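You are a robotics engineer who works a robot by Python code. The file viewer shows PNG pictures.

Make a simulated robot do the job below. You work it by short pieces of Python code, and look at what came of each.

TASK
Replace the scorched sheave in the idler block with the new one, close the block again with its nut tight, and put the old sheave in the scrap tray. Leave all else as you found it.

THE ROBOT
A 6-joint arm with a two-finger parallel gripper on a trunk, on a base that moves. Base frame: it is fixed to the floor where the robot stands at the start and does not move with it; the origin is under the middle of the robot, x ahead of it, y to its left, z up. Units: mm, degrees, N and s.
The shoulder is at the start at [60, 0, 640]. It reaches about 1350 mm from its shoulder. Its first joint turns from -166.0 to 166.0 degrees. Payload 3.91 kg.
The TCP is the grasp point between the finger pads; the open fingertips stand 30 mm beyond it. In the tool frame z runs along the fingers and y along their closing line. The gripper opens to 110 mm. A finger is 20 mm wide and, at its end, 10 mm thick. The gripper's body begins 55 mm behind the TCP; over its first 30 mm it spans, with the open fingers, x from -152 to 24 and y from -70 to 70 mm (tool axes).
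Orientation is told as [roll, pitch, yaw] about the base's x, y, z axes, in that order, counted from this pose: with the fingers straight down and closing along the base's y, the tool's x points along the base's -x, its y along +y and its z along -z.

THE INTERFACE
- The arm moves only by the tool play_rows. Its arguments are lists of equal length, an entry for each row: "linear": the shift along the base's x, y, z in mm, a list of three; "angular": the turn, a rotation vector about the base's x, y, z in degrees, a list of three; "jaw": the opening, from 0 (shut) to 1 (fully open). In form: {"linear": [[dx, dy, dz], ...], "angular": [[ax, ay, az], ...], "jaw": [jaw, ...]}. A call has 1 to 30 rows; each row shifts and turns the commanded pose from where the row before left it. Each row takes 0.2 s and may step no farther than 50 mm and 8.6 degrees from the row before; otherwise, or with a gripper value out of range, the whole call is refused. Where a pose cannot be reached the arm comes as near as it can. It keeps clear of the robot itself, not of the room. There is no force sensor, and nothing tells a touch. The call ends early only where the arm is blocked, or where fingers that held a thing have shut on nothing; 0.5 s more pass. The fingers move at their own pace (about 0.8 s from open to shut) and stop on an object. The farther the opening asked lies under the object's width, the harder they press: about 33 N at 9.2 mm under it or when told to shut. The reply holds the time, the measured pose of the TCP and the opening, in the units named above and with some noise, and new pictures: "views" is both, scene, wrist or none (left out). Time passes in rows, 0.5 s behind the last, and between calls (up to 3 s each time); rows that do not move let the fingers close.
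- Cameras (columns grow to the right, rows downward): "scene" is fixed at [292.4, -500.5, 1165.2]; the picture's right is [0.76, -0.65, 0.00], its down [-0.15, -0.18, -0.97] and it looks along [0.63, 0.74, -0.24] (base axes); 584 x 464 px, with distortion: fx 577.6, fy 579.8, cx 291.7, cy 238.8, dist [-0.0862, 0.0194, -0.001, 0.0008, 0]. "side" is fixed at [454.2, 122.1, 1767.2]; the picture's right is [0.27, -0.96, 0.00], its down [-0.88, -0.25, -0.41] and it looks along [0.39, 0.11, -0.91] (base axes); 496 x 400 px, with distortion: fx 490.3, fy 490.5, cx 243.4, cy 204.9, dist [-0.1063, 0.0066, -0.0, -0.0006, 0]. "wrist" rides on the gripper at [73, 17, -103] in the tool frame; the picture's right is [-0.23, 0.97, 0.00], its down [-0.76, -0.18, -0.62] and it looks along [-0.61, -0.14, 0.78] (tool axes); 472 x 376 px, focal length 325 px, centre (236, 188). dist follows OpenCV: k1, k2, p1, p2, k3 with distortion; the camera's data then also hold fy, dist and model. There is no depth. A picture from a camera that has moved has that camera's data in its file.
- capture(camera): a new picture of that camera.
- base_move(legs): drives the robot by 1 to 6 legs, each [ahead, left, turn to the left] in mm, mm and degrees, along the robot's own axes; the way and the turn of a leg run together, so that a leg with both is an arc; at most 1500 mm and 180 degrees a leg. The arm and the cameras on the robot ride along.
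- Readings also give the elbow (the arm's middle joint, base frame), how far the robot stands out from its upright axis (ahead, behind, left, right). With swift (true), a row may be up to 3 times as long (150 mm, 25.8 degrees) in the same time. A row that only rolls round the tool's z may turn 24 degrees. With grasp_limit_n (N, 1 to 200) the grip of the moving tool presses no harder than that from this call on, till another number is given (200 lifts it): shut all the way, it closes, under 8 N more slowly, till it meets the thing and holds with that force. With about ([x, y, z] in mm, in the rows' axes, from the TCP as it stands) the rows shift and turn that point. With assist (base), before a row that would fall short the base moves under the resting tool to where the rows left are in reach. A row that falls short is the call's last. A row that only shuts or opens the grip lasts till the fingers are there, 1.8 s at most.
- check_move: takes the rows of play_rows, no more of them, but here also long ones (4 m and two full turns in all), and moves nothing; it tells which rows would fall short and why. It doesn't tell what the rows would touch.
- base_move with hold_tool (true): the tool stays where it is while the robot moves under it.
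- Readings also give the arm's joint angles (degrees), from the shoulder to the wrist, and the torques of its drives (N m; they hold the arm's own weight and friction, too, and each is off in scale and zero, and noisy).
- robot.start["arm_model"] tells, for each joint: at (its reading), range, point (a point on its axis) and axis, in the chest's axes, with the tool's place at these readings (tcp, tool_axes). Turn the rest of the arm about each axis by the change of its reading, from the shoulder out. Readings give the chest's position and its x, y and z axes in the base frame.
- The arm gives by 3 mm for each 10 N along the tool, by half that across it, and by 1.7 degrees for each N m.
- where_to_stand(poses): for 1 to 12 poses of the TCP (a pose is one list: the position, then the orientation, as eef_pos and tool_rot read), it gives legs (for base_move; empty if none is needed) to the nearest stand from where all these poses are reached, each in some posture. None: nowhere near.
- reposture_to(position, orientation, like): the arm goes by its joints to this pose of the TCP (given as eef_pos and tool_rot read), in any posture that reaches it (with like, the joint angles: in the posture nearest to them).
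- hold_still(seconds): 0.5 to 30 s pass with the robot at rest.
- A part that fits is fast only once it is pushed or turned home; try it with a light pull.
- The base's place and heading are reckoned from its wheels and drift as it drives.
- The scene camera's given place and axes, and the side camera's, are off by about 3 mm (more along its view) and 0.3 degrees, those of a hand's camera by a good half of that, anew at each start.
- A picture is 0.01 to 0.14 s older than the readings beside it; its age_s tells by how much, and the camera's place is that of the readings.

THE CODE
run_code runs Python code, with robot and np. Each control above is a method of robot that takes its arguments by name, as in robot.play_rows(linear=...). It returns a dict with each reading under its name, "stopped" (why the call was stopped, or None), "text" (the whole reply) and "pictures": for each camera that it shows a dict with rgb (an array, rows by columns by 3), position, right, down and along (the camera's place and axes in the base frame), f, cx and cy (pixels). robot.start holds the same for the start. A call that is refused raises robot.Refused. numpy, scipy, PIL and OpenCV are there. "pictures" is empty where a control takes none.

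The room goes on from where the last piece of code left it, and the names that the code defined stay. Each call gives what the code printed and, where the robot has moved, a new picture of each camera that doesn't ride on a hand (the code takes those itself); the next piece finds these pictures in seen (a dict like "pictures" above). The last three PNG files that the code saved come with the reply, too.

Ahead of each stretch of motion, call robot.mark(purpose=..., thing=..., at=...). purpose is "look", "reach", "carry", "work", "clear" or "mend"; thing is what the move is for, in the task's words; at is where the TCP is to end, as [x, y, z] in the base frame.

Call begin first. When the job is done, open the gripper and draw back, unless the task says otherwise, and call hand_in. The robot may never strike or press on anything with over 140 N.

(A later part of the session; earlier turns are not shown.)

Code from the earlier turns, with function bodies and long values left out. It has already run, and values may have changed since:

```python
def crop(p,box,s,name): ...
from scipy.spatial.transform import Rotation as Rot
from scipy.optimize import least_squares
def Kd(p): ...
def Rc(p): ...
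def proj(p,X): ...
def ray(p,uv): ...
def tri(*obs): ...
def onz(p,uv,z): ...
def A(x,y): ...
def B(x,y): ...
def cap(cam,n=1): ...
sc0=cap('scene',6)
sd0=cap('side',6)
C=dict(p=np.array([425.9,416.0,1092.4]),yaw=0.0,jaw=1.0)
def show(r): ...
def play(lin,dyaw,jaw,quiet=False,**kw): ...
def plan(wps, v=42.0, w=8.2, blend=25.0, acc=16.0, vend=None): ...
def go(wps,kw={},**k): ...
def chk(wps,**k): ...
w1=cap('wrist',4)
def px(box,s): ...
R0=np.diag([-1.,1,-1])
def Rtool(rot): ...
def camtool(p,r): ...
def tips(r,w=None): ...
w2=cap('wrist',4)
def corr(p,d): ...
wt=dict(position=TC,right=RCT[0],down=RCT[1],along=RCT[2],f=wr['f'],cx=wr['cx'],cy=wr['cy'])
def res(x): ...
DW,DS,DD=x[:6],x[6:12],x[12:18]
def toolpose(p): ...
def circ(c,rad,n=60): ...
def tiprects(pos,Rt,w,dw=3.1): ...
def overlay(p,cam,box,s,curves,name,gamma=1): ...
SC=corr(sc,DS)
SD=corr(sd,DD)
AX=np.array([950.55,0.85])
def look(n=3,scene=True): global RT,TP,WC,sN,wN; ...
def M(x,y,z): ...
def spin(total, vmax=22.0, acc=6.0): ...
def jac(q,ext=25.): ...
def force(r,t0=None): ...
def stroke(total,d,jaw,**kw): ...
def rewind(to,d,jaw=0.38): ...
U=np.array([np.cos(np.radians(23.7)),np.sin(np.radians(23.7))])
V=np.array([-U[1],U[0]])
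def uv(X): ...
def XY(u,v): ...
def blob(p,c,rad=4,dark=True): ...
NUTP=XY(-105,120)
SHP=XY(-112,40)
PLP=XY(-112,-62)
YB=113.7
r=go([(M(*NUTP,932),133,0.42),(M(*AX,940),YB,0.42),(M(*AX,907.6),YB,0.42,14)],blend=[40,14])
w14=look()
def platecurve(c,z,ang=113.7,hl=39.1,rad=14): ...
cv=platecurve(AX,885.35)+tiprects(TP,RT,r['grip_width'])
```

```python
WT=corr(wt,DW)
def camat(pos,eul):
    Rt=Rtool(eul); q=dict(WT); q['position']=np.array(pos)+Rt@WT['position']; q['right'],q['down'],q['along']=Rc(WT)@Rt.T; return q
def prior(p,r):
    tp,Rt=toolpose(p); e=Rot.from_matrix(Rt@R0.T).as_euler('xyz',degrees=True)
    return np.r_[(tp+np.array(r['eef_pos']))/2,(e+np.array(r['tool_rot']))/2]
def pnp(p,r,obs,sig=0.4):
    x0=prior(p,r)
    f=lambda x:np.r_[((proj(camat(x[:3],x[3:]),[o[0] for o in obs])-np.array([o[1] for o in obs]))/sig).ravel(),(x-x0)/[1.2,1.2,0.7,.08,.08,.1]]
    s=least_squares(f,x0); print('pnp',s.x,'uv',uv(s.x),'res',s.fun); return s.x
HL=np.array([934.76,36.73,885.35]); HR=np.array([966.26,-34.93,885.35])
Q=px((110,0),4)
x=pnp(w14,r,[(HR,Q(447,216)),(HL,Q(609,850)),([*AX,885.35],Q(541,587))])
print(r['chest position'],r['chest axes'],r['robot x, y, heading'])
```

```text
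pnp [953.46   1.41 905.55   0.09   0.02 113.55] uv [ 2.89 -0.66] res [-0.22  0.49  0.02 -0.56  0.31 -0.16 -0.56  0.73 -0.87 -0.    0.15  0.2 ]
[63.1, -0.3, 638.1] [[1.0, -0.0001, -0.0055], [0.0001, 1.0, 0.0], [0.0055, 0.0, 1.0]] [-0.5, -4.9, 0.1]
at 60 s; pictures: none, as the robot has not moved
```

```python
def D(u,v,z): return np.r_[u*U+v*V,z]
r=play([D(-2.6,0.6,1.0),[0,0,0],[0,0,0]],[0.1,0,0],[0.38,0.34,0]); force(r)
w15=look(); s15=sN; r15=r
overlay(wN,WC,(110,0,380,250),4,platecurve(AX,885.35),'b.png')
```

```text
t 60.8 pos [950.8, -1.4, 908.3] rot [0.2, -0.1, 113.6] w 27.1 stop None | cmd [949.3   1.9 908. ] 113.8
   q [0.0, 29.9, 0.0, 66.3, -0.1, 83.7, -113.5] tau [0.3, -53.47, 0.5, -18.87, 0.3, 0.16, -0.14]
force on tool [ 0.44 -1.34  0.09] roll torque -0.02
tool [951.95   1.29 907.  ] [  0.12  -0.03 113.53] minus cmd [ 2.62 -0.57 -1.  ]
at 61 s; pictures: scene, side, b.png
```

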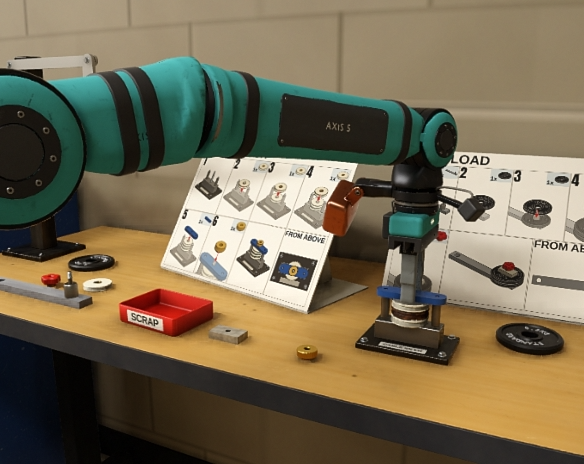

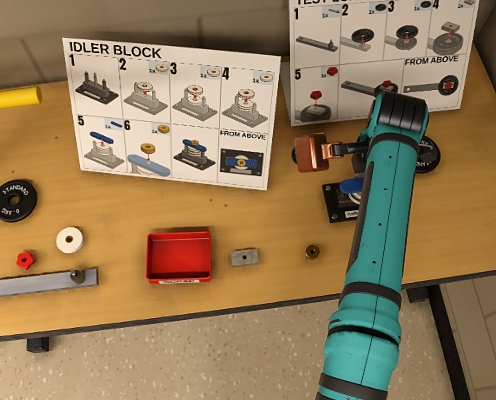

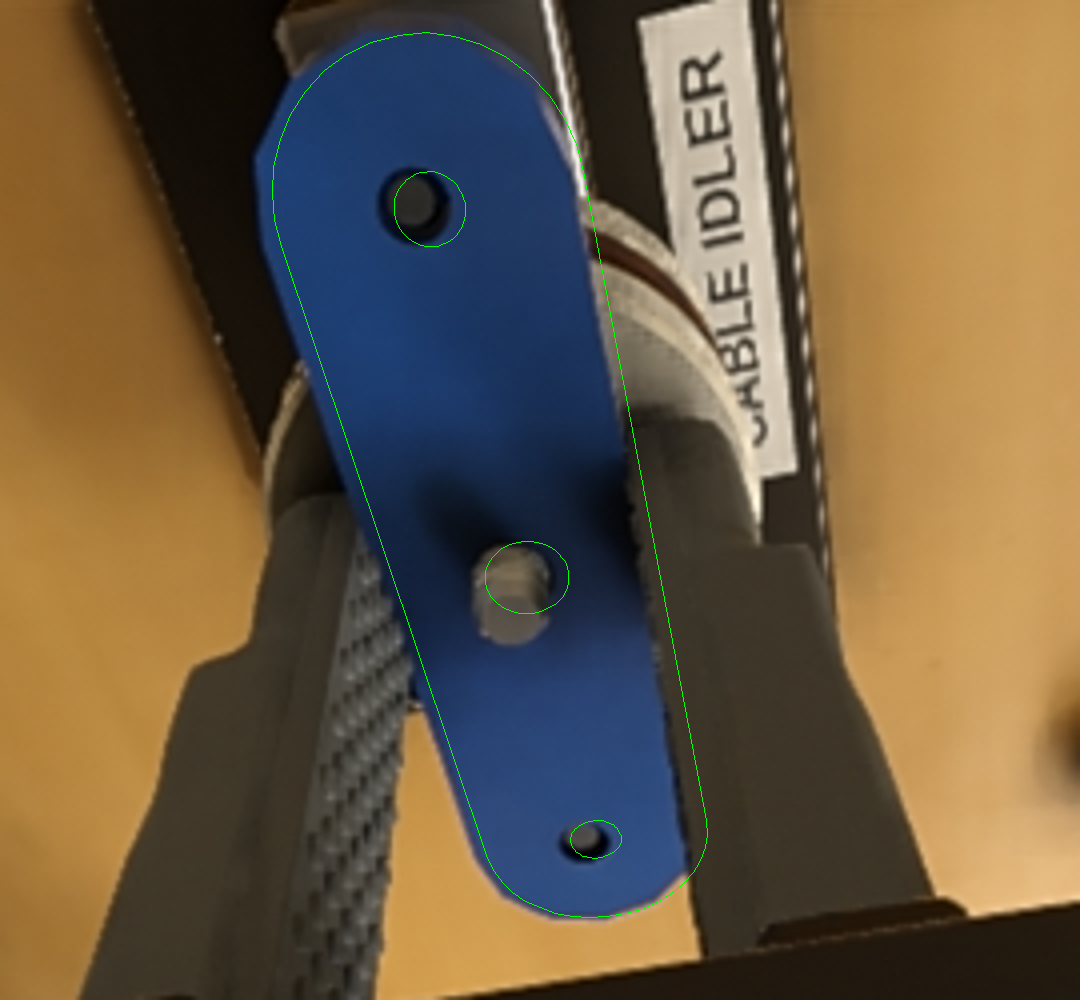

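```python
x15=pnp(w15,r15,[(HR,Q(414,206)),(HL,Q(585,843)),([*AX,885.35],Q(512,578))])
PL_CMD0=dict(C)
robot.mark(purpose='carry',thing='top plate, to a free place on the bench',at=[*PLP.round(1),831.5])
r=go([(C['p']+[0,0,22],None,0,7)],acc=4); force(r)
w16=look(); s16=sN; r16=r
overlay(wN,WC,(60,0,400,250),3,[],'b.png')
overlay(sN,SC,(370,255,455,340),10,[],'a.png')
```

```text
pnp [950.44   1.41 906.41   0.16  -0.04 113.6 ] uv [0.12 0.56] res [-0.46  0.82 -0.24 -1.29  0.84 -0.01 -0.78  1.22 -1.77  0.    0.31  0.3 ]
t 62.3 pos [947.7, -0.6, 931.5] rot [0.2, -0.1, 113.6] w 27.1 stop None | cmd [949.3   1.9 930. ] 113.8
   q [0.0, 29.6, 0.0, 64.2, -0.1, 86.0, -113.6] tau [1.26, -53.97, 0.38, -19.78, 0.18, 0.1, -0.16]
force on tool [ 0.06 -0.6  -1.02] roll torque -0.0
tool [949.46  -0.41 930.87] [  0.18   0.13 113.47] minus cmd [ 0.13 -2.26  0.87]
at 62 s; pictures: scene, side, b.png, a.png
```

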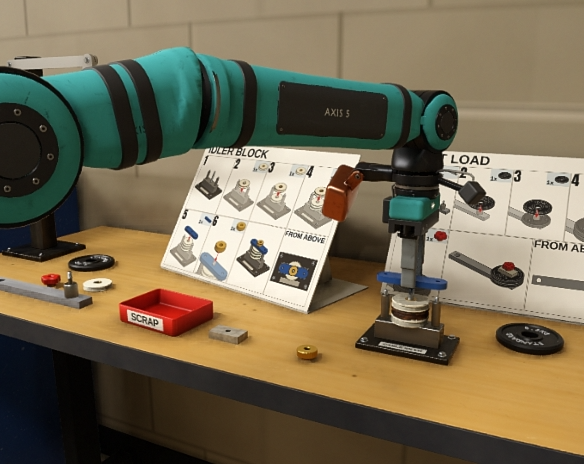

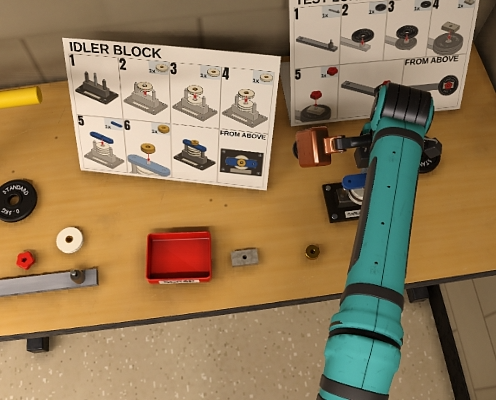

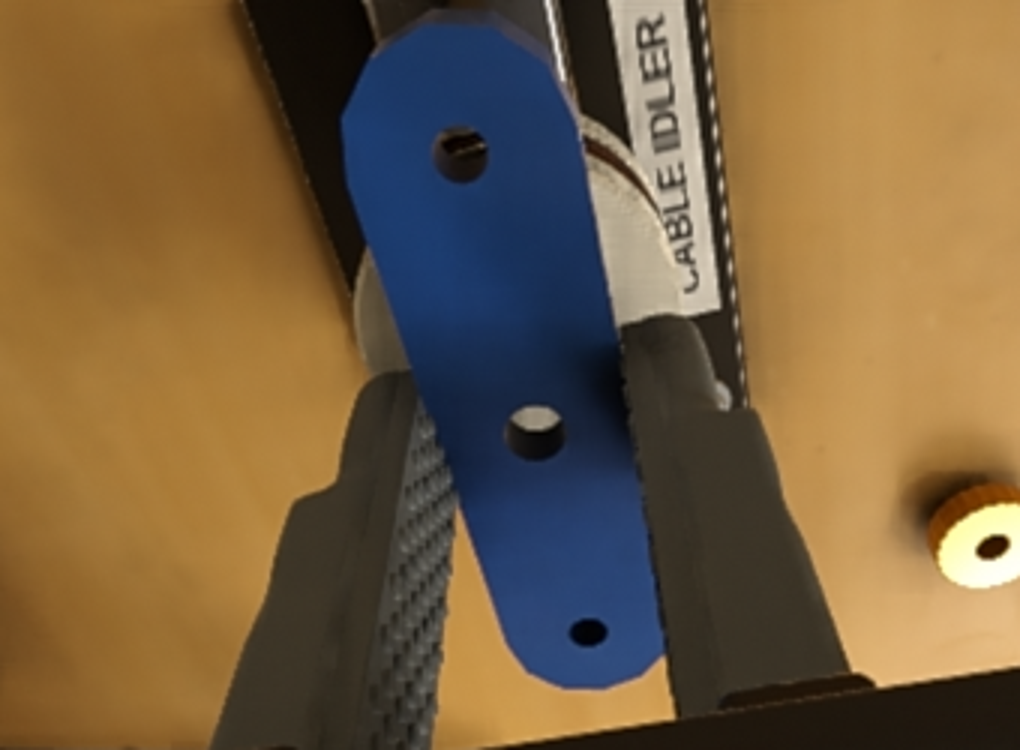

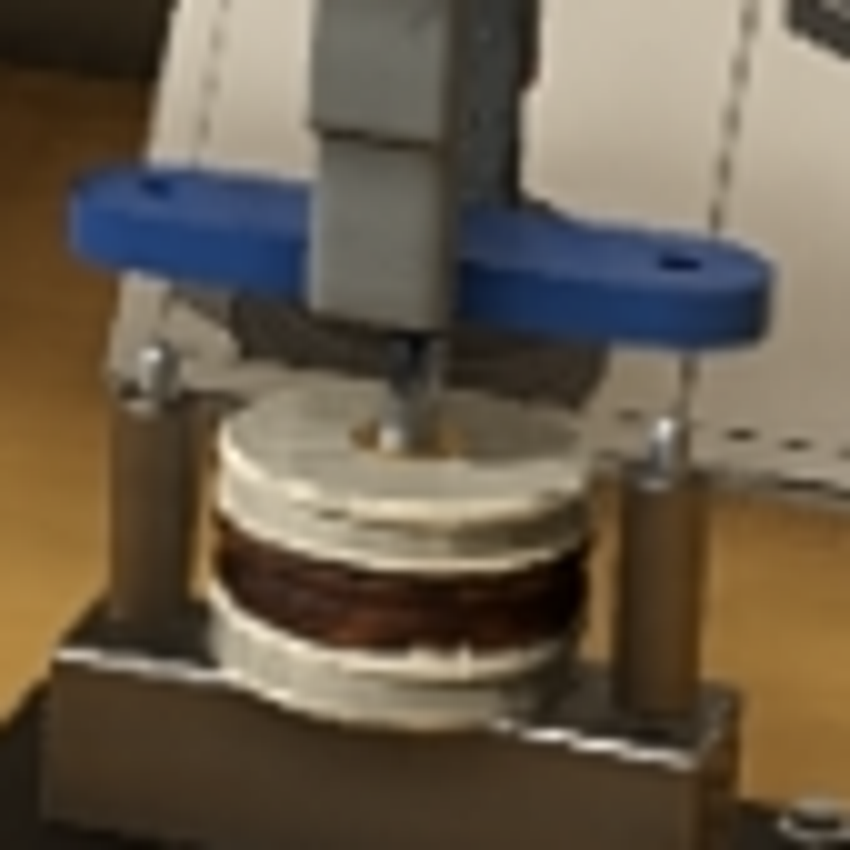

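```python
OFF=np.array([-1.0,-1.3,0.0])
r=go([(M(*XY(-100,-55),934),YB,0),(M(*PLP,848),YB,0),(M(*PLP,831.0),YB,0,7)],blend=[40,3])
w17=look(); s_open=sN
cv=platecurve(PLP,809.8)
overlay(wN,WC,(110,0,380,250),3,cv,'b.png')
overlay(sN,SC,(330,260,470,420),6,cv,'a.png')
```

```text
t 64.4 pos [873.3, -102.6, 831.3] rot [0.2, -0.1, 113.6] w 27.1 stop None | cmd [873.9 -99.6 831. ] 113.7
   q [7.2, 23.6, 0.0, 84.1, -0.1, 72.2, -120.7] tau [1.49, -47.77, 0.19, -19.58, 0.27, -0.01, -0.15]
tool [ 874.52 -101.66  831.8 ] [  0.18   0.03 113.51] minus cmd [ 0.61 -2.02  0.8 ]
at 64 s; pictures: scene, side, b.png, a.png
```

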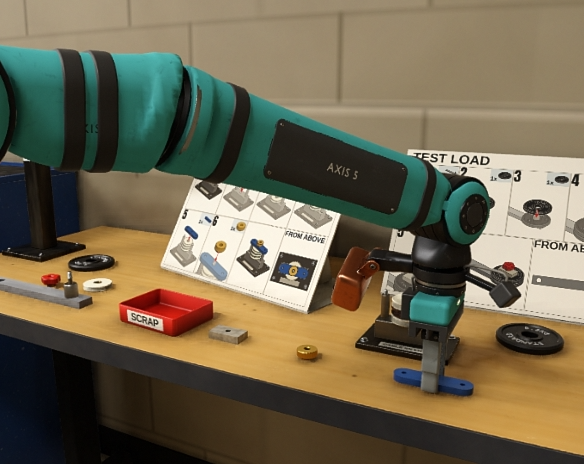

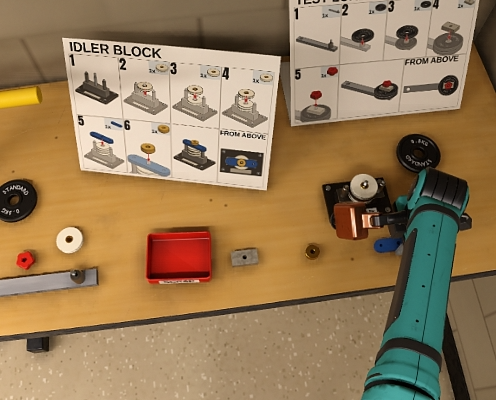

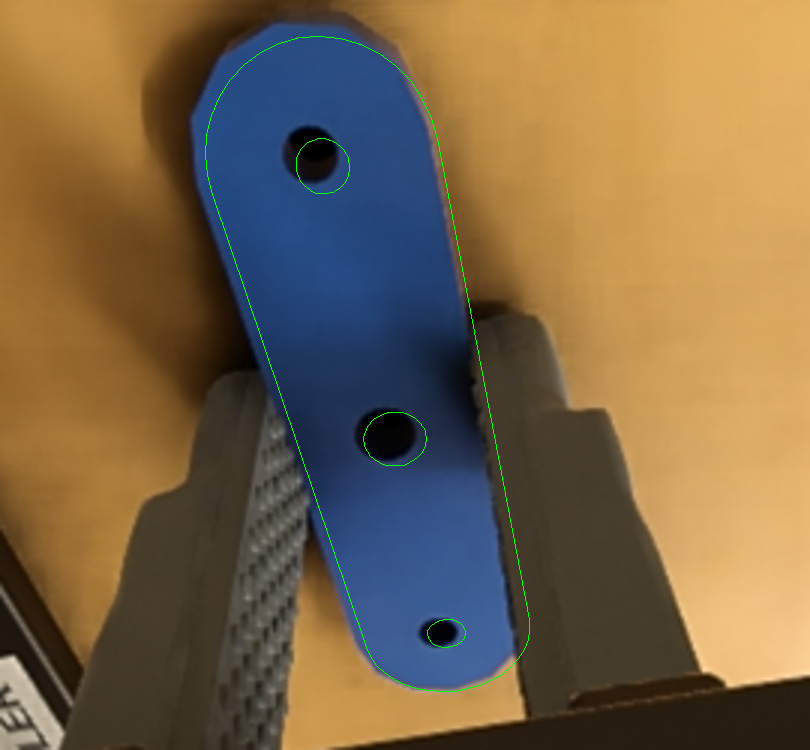

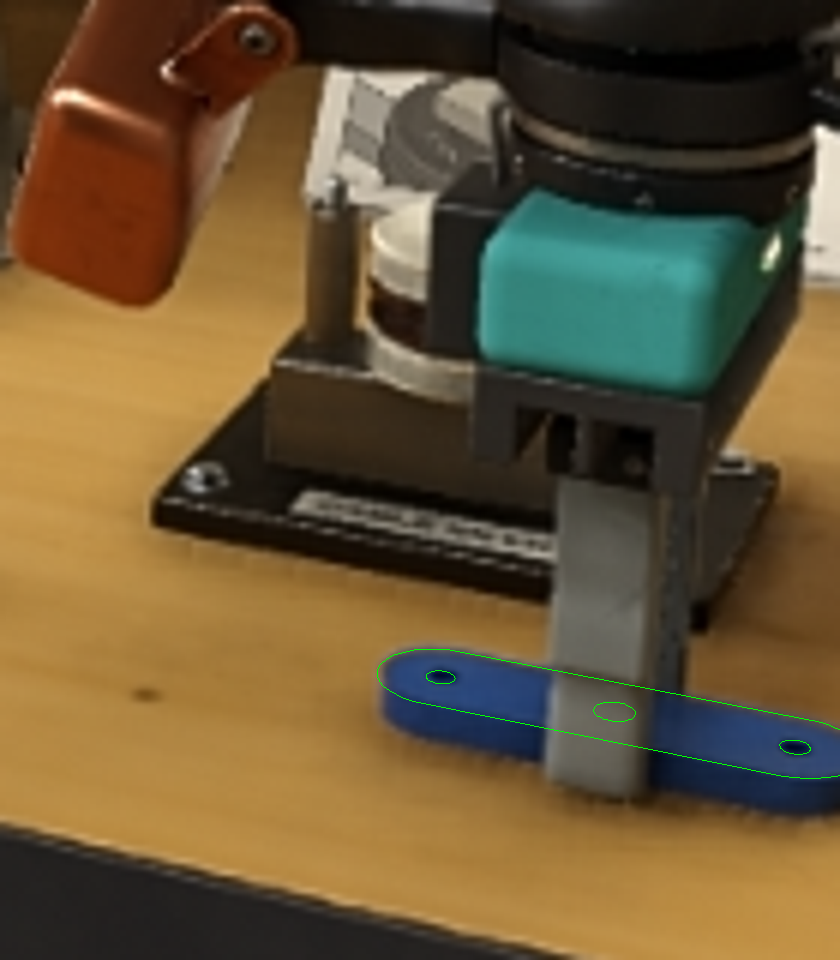

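```python
PL_CMD=dict(C)
robot.mark(purpose='clear',thing='top plate',at=[*PLP.round(1),831.5])
r=play([[0,0,0]],[0],[0.45]); w_plrel=look(scene=False)
robot.mark(purpose='reach',thing='upper good sheave',at=[950.6,0.9,893.5])
OFF=np.array([0.3,-1.3,0.0])
r=go([(M(*PLP,925),YB,0.6),(M(*XY(-20,-10),934),YB,0.66),(M(*AX,922),YB,0.66)],blend=[40,12]); force(r)
w18=look(); r18=r; s18=sN
cv=[circ([*AX,874],28),circ([*AX,891.5],4),circ([*HL[:2],883],2),circ([*HR[:2],883],2)]
overlay(wN,WC,(110,0,380,250),4,cv,'b.png')
overlay(sN,SC,(370,255,455,340),10,cv,'a.png')
```

```text
t 65.0 pos [873.4, -102.3, 830.9] rot [0.2, -0.2, 113.6] w 49.9 stop None | cmd [873.9 -99.6 831. ] 113.7
   q [7.2, 23.7, 0.0, 84.1, -0.1, 72.2, -120.7] tau [1.5, -48.17, 0.35, -19.48, 0.23, 0.17, -0.11]
tool [ 874.63 -101.31  831.34] [  0.22  -0.01 113.52] minus cmd [ 0.71 -1.67  0.34]
t 67.3 pos [949.1, -0.5, 923.0] rot [-0.3, 0.1, 113.6] w 73.3 stop None | cmd [950.2   2.2 922. ] 113.7
   q [0.0, 29.7, 0.0, 65.1, 0.0, 84.7, -113.6] tau [1.97, -53.42, 0.54, -19.04, 0.34, -0.03, -0.2]
force on tool [-0.36 -0.74  0.02] roll torque 0.04
tool [951.04   0.42 921.92] [ -0.29   0.13 113.53] minus cmd [ 0.79 -1.73 -0.08]
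at 67 s; pictures: scene, side, b.png, a.png
```

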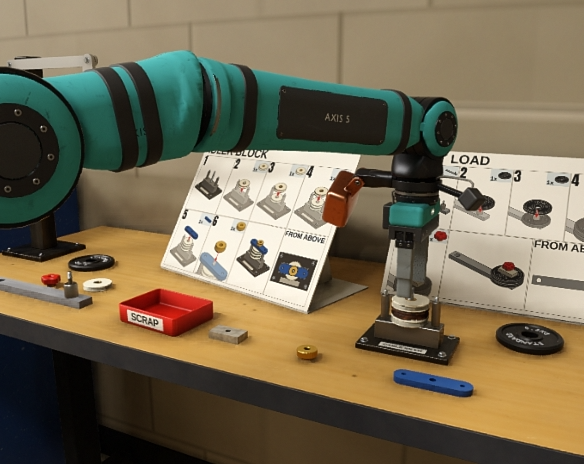

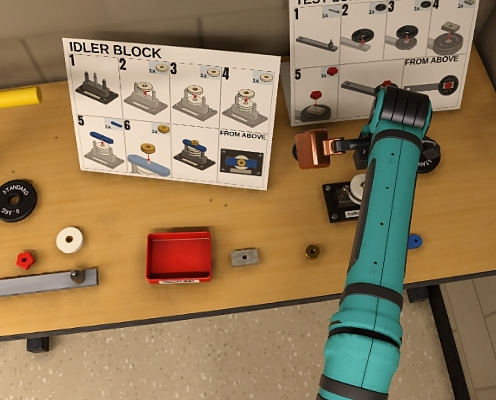

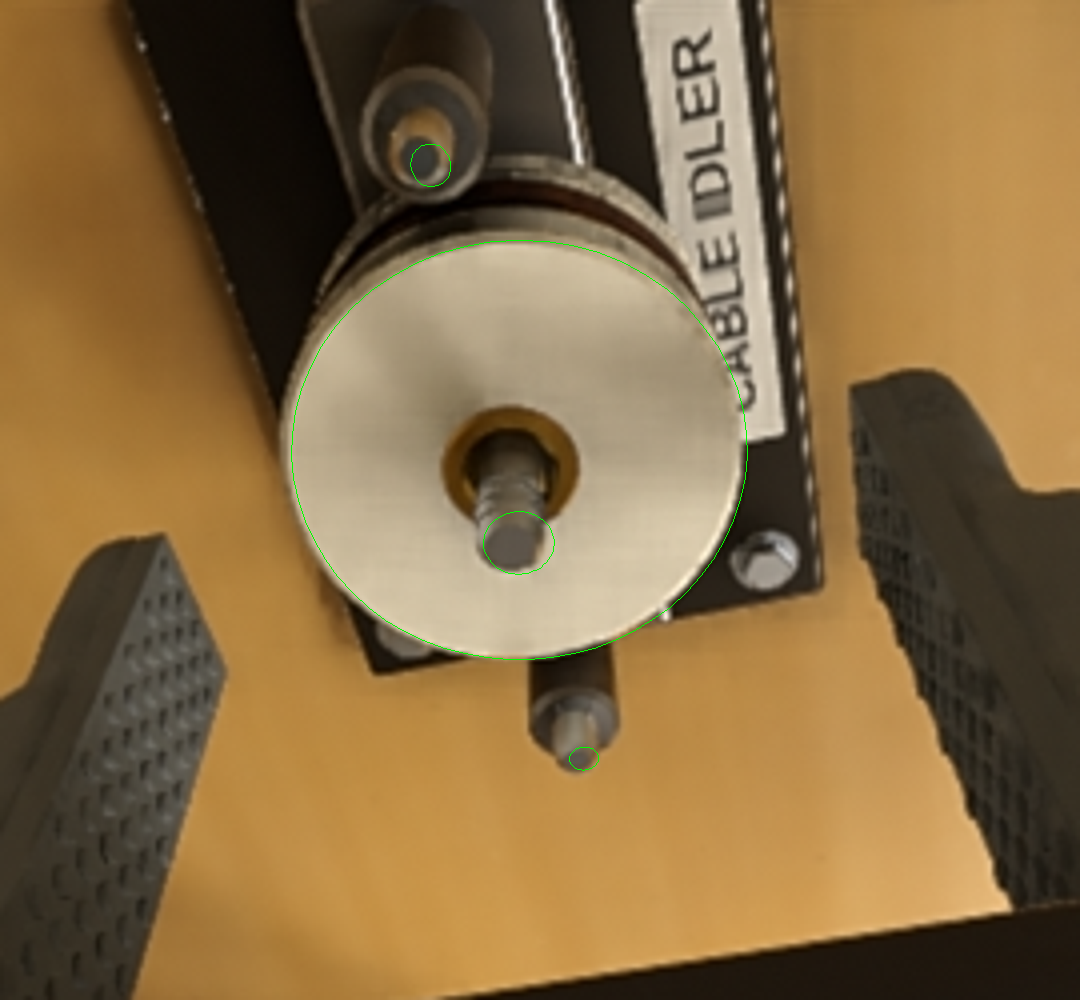

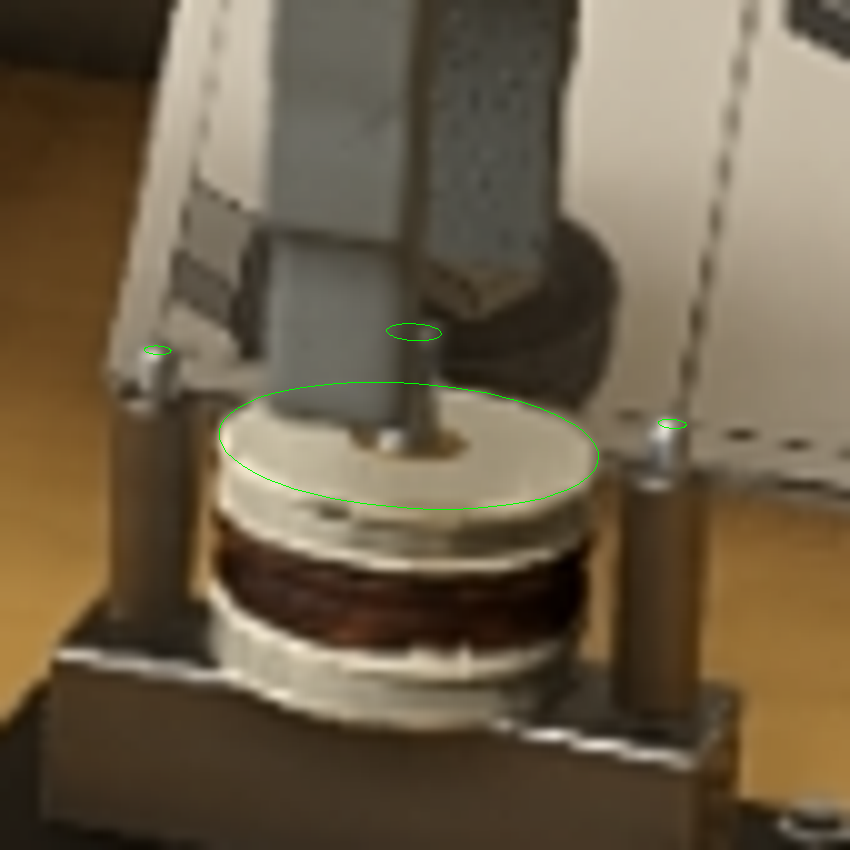

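```python
STUD=np.r_[AX,891.5]; DL=np.r_[HL[:2],883.2]; DR=np.r_[HR[:2],883.2]
x18=pnp(w18,r18,[(STUD,Q(513,542)),(DR,Q(422,161)),(DL,Q(578,759))])
sA=cap('scene',12)
from scipy.ndimage import map_coordinates
g=np.asarray(sA['rgb']).mean(2)
for ang in (-160,-143,-125):
    a=np.radians(ang); zs=np.arange(834,881,1.0)
    uvs=proj(SC,[[AX[0]+28*np.cos(a),AX[1]+28*np.sin(a),z] for z in zs])
    print(ang,[(int(z),int(v)) for z,v in zip(zs,map_coordinates(g,uvs[:,::-1].T,order=1))])
cv=[circ([*AX,z],28)[25:50] for z in (839,851,863,875)]+[circ([*AX,875],8.5)]
overlay(sA,SC,(380,280,445,335),16,cv,'a.png')
overlay(w18,camat(x18[:3],x18[3:]),(160,0,330,200),5,[circ([*AX,875],28),circ([*AX,875],8.5),circ([*AX,839],28),circ([*HL[:2],876],6),circ([*HR[:2],876],6)],'b.png')
```

```text
pnp [950.19   0.7  921.67  -0.29   0.12 113.56] uv [-0.39  0.01] res [-0.67 -0.54  0.45  0.66  0.17 -0.39  0.1   0.61 -1.13  0.02  0.05 -0.04]
-160 [(834, 46), (835, 44), (836, 43), (837, 39), (838, 38), (839, 41), (840, 90), (841, 138), (842, 159), (843, 160), (844, 155), (845, 159), (846, 157), (847, 152), (848, 163), (849, 175), (850, 186), (851, 118), (852, 63), (853, 62), (854, 53), (855, 44), (856, 42), (857, 42), (858, 42), (859, 36), (860, 38), (861, 46), (862, 43), (863, 47), (864, 62), (865, 140), (866, 186), (867, 149), (868, 143), (869, 146), (870, 151), (871, 124), (872, 95), (873, 128), (874, 152), (875, 169), (876, 164), (877, 161), (878, 159), (879, 159), (880, 160)]
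-143 [(834, 44), (835, 43), (836, 41), (837, 38), (838, 37), (839, 44), (840, 78), (841, 112), (842, 143), (843, 134), (844, 129), (845, 128), (846, 117), (847, 116), (848, 129), (849, 171), (850, 187), (851, 126), (852, 72), (853, 28), (854, 28), (855, 31), (856, 35), (857, 38), (858, 36), (859, 27), (860, 29), (861, 32), (862, 35), (863, 44), (864, 80), (865, 171), (866, 149), (867, 108), (868, 106), (869, 104), (870, 101), (871, 93), (872, 114), (873, 150), (874, 138), (875, 136), (876, 144), (877, 144), (878, 144), (879, 144), (880, 144)]
-125 [(834, 46), (835, 45), (836, 44), (837, 41), (838, 41), (839, 44), (840, 80), (841, 105), (842, 120), (843, 113), (844, 105), (845, 99), (846, 79), (847, 74), (848, 132), (849, 158), (850, 164), (851, 128), (852, 86), (853, 39), (854, 24), (855, 16), (856, 19), (857, 18), (858, 18), (859, 17), (860, 21), (861, 24), (862, 19), (863, 34), (864, 65), (865, 135), (866, 125), (867, 70), (868, 63), (869, 58), (870, 55), (871, 73), (872, 92), (873, 116), (874, 127), (875, 136), (876, 142), (877, 143), (878, 144), (879, 144), (880, 143)]
at 67 s; pictures: a.png, b.png
```

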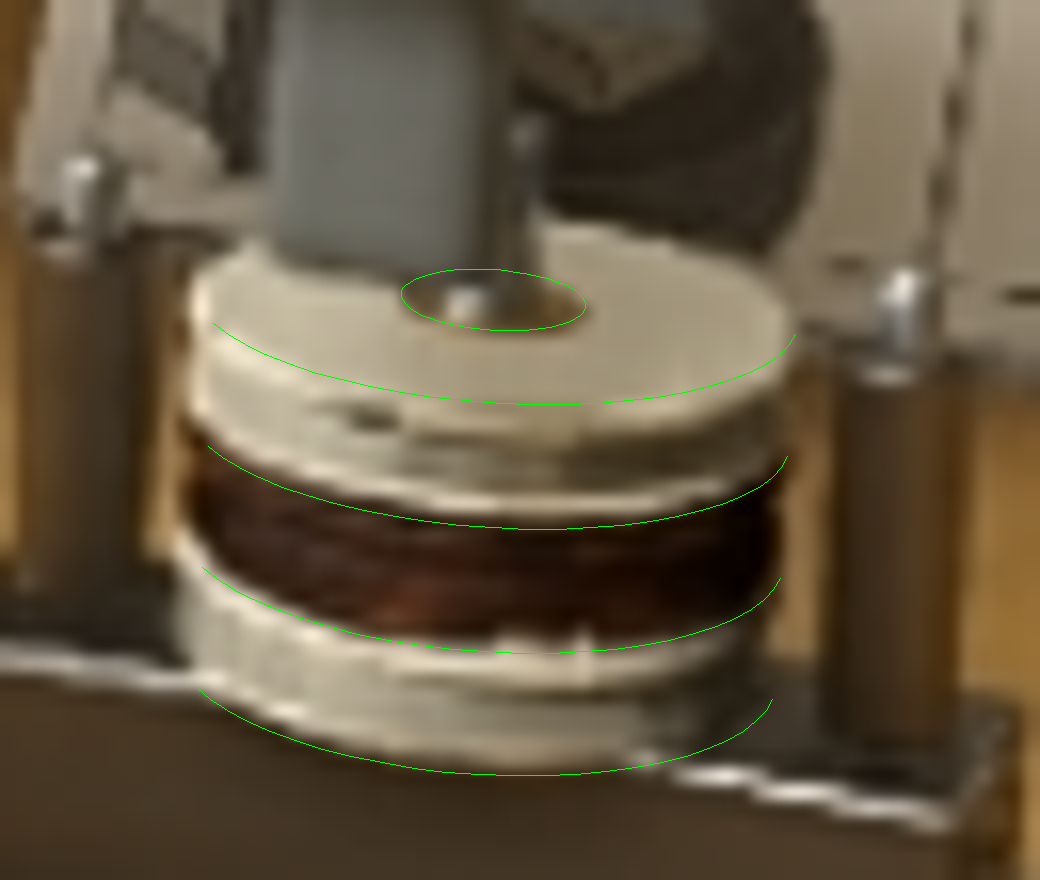

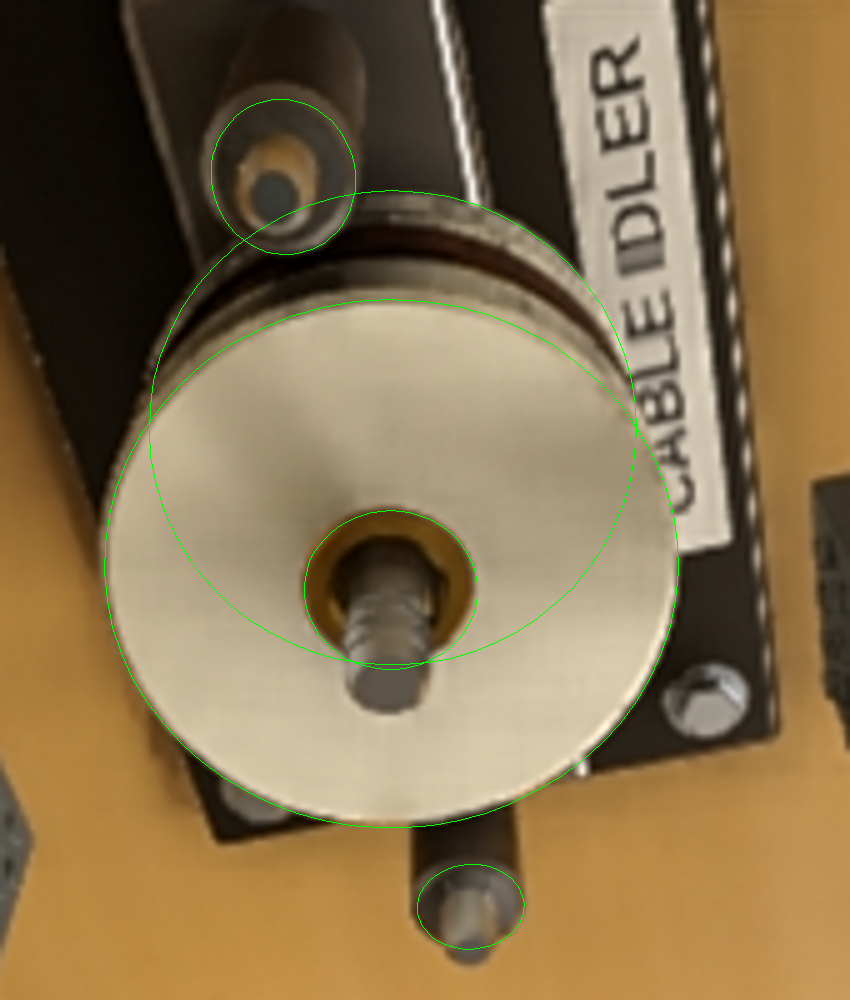

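```python
r=go([(C['p']+D(0.0,0,-27.5),None,0.62,14)],acc=7); force(r)
w19=look(); r19=r; s19=sN
cv=[circ([*AX,874.5],28),circ(STUD,4),circ(DL,2),circ(DR,2)]+tiprects(TP,RT,r['grip_width'])
overlay(wN,WC,(110,0,380,250),4,cv,'b.png')
overlay(sN,SC,(370,255,455,340),10,cv,'a.png')
```

```text
t 68.8 pos [949.5, 0.2, 895.7] rot [-0.2, 0.1, 113.5] w 67.3 stop None | cmd [950.2   2.2 894.5] 113.7
   q [0.0, 29.8, 0.0, 67.7, -0.1, 82.1, -113.5] tau [1.12, -53.75, 0.75, -19.39, 0.34, 0.03, -0.2]
force on tool [-0.15 -1.1  -0.5 ] roll torque 0.04
tool [951.93   1.27 895.39] [ -0.05   0.18 113.5 ] minus cmd [ 1.68 -0.88  0.89]
at 69 s; pictures: scene, side, b.png, a.png
```

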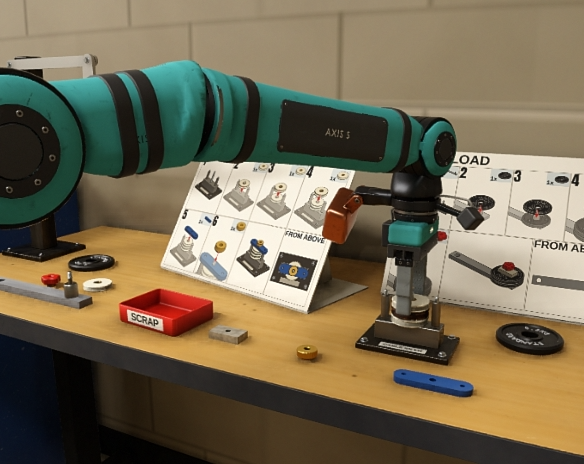

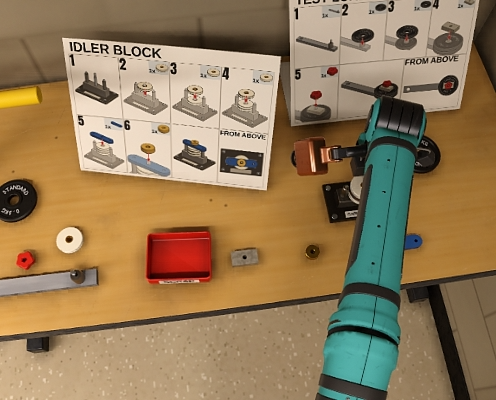

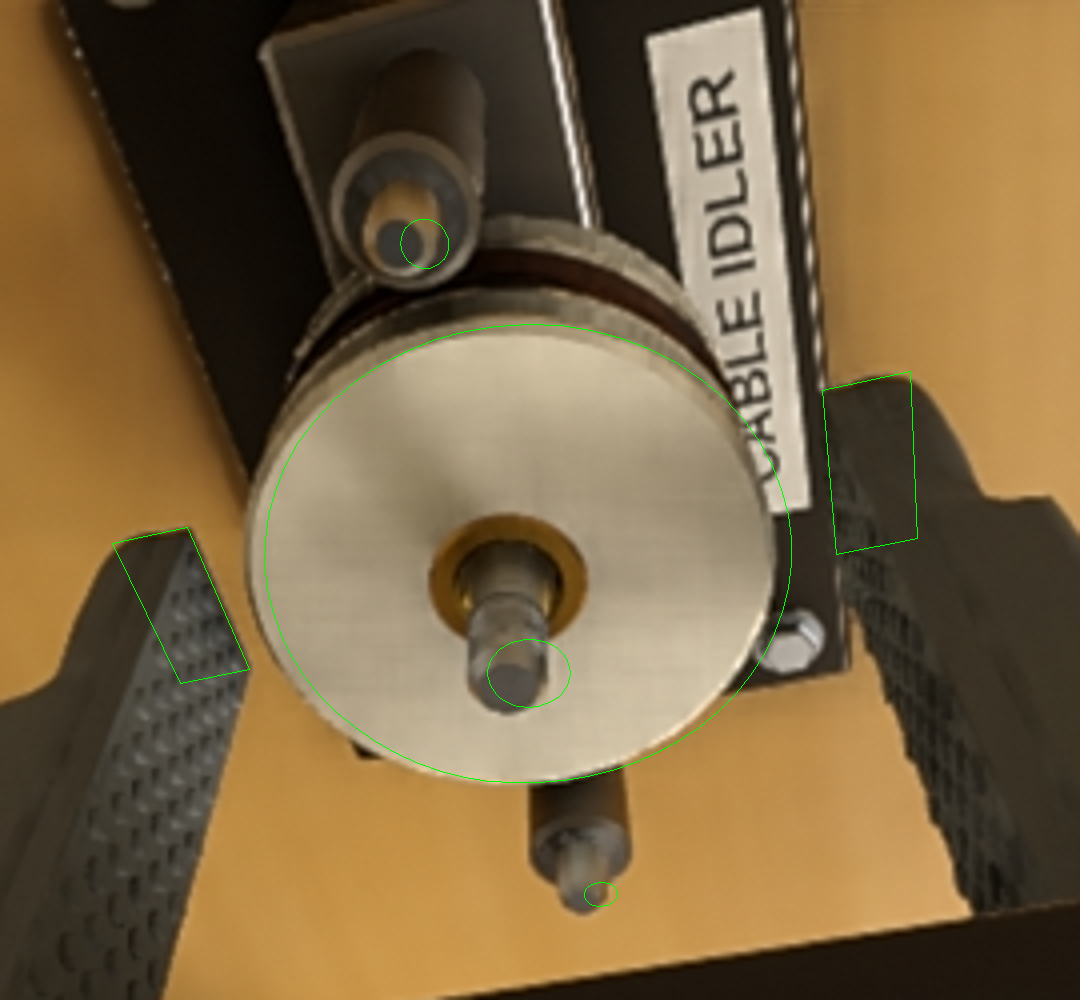

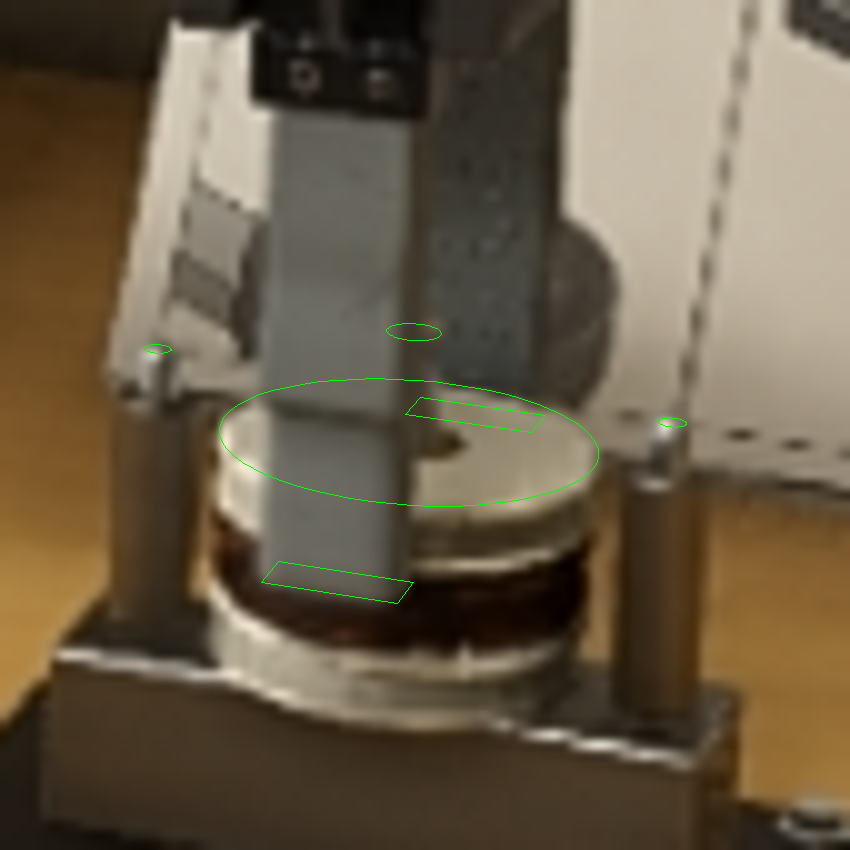

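```python
x19=pnp(w19,r19,[(STUD,Q(507,682)),(DR,Q(399,244)),(DL,Q(583,899))])
r=play([[0,0,0]],[0],[0.0]); force(r)
w20=look(); r20=r; s20=sN; SH_CMD0=dict(C)
overlay(sN,SC,(370,255,455,340),8,[],'c.png')
robot.mark(purpose='carry',thing='upper good sheave, to a free place on the bench',at=[*SHP.round(1),832.5])
r=go([(C['p']+[0.3,0,36],None,0,8)],acc=4); force(r)
w21=look(); s21=sN; r21=r
overlay(wN,WC,(110,0,380,250),4,[],'b.png')
overlay(sN,SC,(370,255,455,340),10,[],'a.png')
```

```text
pnp [949.8    1.08 894.28  -0.13   0.14 113.54] uv [-0.6   0.51] res [ 0.04 -1.9  -0.21  1.16  0.35  0.43 -0.76  0.28 -1.8  -0.02 -0.06  0.34]
t 69.8 pos [949.7, 0.4, 895.6] rot [-0.2, 0.0, 113.6] w 54.6 stop None | cmd [950.2   2.2 894.5] 113.7
   q [0.0, 29.8, 0.0, 67.7, 0.0, 82.1, -113.6] tau [2.72, -55.23, 0.79, -19.62, 0.03, 0.56, -0.11]
force on tool [ 2.1   0.43 -1.77] roll torque -0.05
tool [952.16   1.47 895.36] [ -0.05   0.12 113.52] minus cmd [ 1.91 -0.68  0.86]
t 71.6 pos [950.7, -0.1, 930.8] rot [0.0, 0.0, 113.6] w 54.6 stop None | cmd [950.6   2.2 930.5] 113.7
   q [0.0, 29.8, 0.0, 64.0, 0.0, 85.9, -113.5] tau [1.41, -53.7, 0.25, -19.95, 0.27, 0.16, -0.14]
force on tool [ 0.21 -0.78 -1.05] roll torque -0.02
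tool [951.7    1.99 931.34] [ -0.1    0.07 113.53] minus cmd [ 1.15 -0.16  0.84]
at 72 s; pictures: scene, side, c.png, b.png, a.png
```

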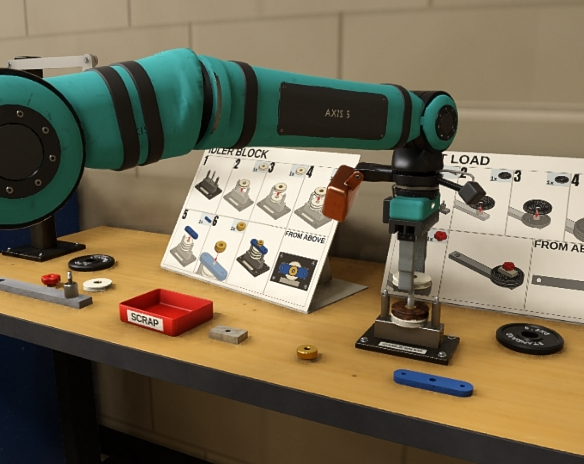

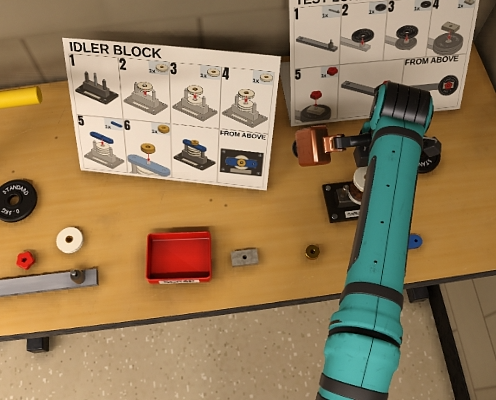

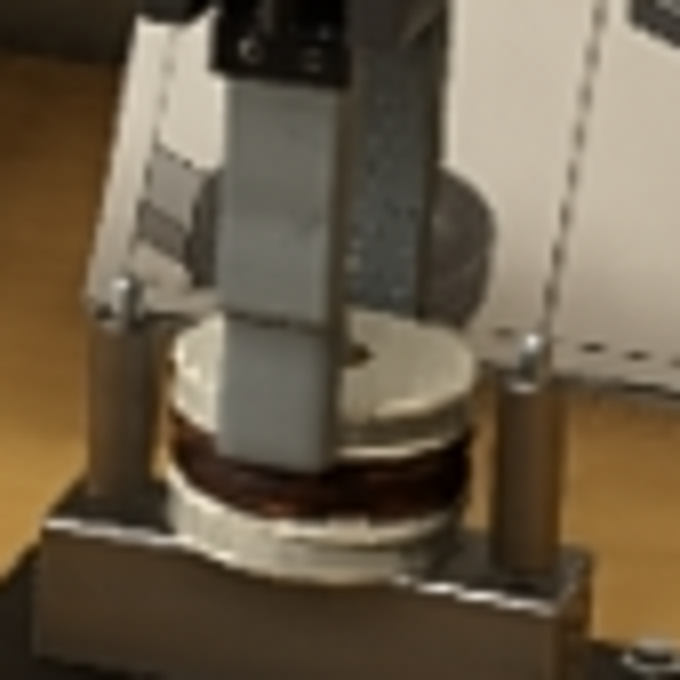

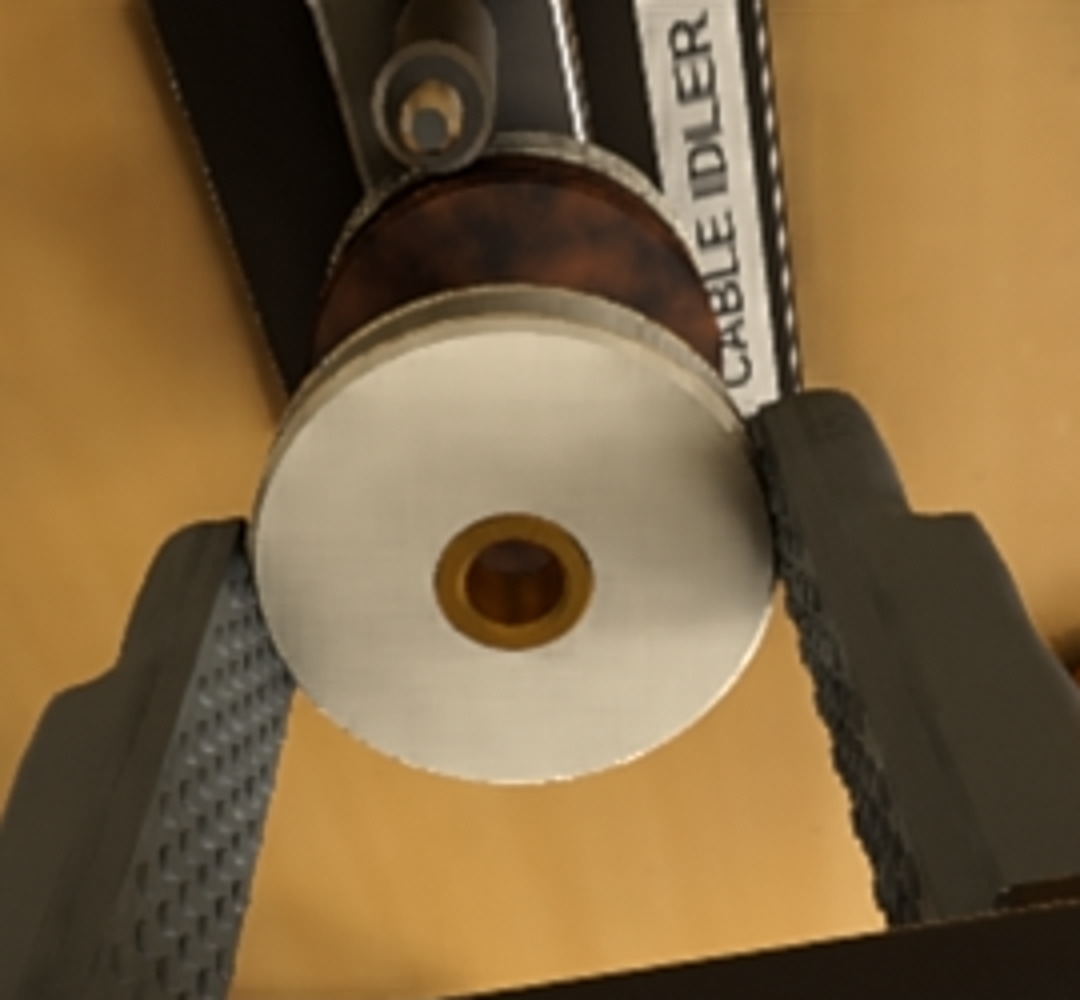

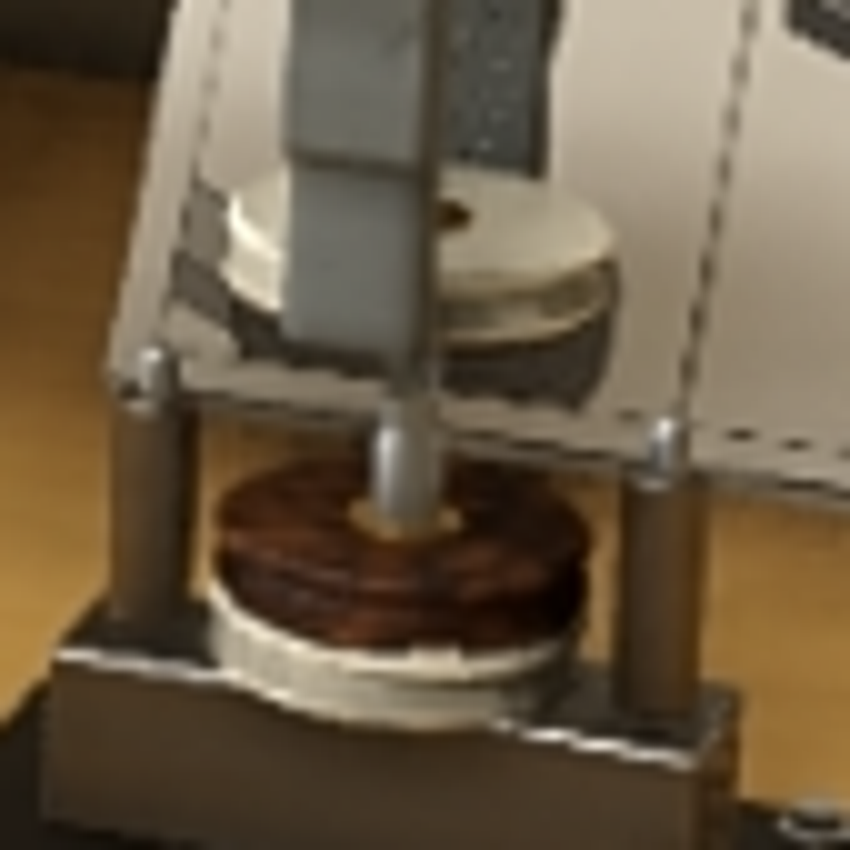

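```python
OFF=np.array([-0.5,-1.5,0.4])
r=go([(M(*XY(-100,36),935),YB,0),(M(*SHP,848),YB,0),(M(*SHP,831.5),YB,0,7)],blend=[40,3])
w22=look(); SH_CMD=dict(C)
robot.mark(purpose='clear',thing='upper good sheave',at=[*SHP.round(1),831.5])
r=play([[0,0,0]],[0],[0.65]); w_shrel=look(scene=False)
overlay(wN,WC,(110,0,380,250),3,[circ([*SHP,811.8],28)],'c.png')
robot.mark(purpose='reach',thing='scorched sheave',at=[950.6,0.9,882.5])
OFF=np.array([0.0,-1.2,0.0])
r=go([(M(*SHP,928),YB,0.65),(M(*XY(-10,4),936),YB,0.65),(M(*AX,915),YB,0.65),(M(*AX,882.6),YB,0.65,14)],blend=[40,10,3]); force(r)
w23=look(); r23=r; s23=sN
cv=[circ([*AX,862.5],28),circ(STUD,4),circ(DL,2),circ(DR,2)]+tiprects(TP,RT,r['grip_width'])
overlay(wN,WC,(110,0,380,250),4,cv,'b.png')
overlay(sN,SC,(370,255,455,340),10,cv,'a.png')
```

```text
t 74.0 pos [830.6, -7.0, 833.0] rot [0.0, 0.0, 113.6] w 54.6 stop None | cmd [832.4  -6.  831.1] 113.7
   q [0.5, 19.0, 0.0, 91.2, 0.0, 69.6, -114.1] tau [2.76, -42.8, 0.23, -19.13, 0.12, -0.1, -0.17]
tool [832.37  -6.55 830.56] [ -0.02   0.12 113.54] minus cmd [-0.04 -0.51 -0.54]
t 74.5 pos [830.9, -6.6, 832.0] rot [0.1, 0.0, 113.6] w 71.5 stop None | cmd [832.4  -6.  831.1] 113.7
   q [0.5, 19.0, 0.0, 91.1, 0.0, 69.7, -114.1] tau [1.23, -43.67, 0.42, -18.95, 0.29, 0.09, -0.11]
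tool [833.13  -5.84 832.75] [ -0.1    0.14 113.54] minus cmd [0.71 0.2  1.65]
t 77.1 pos [947.1, -1.1, 882.0] rot [0.1, 0.0, 113.6] w 71.5 stop None | cmd [950.6   2.1 882.6] 113.7
   q [0.0, 29.8, 0.0, 69.0, 0.0, 81.0, -113.6] tau [1.3, -54.23, 0.31, -19.4, 0.33, 0.04, -0.17]
force on tool [-0.04 -1.   -0.78] roll torque 0.01
tool [949.67   1.16 883.65] [  0.04   0.03 113.5 ] minus cmd [-0.88 -0.89  1.05]
at 77 s; pictures: scene, side, c.png, b.png, a.png
```

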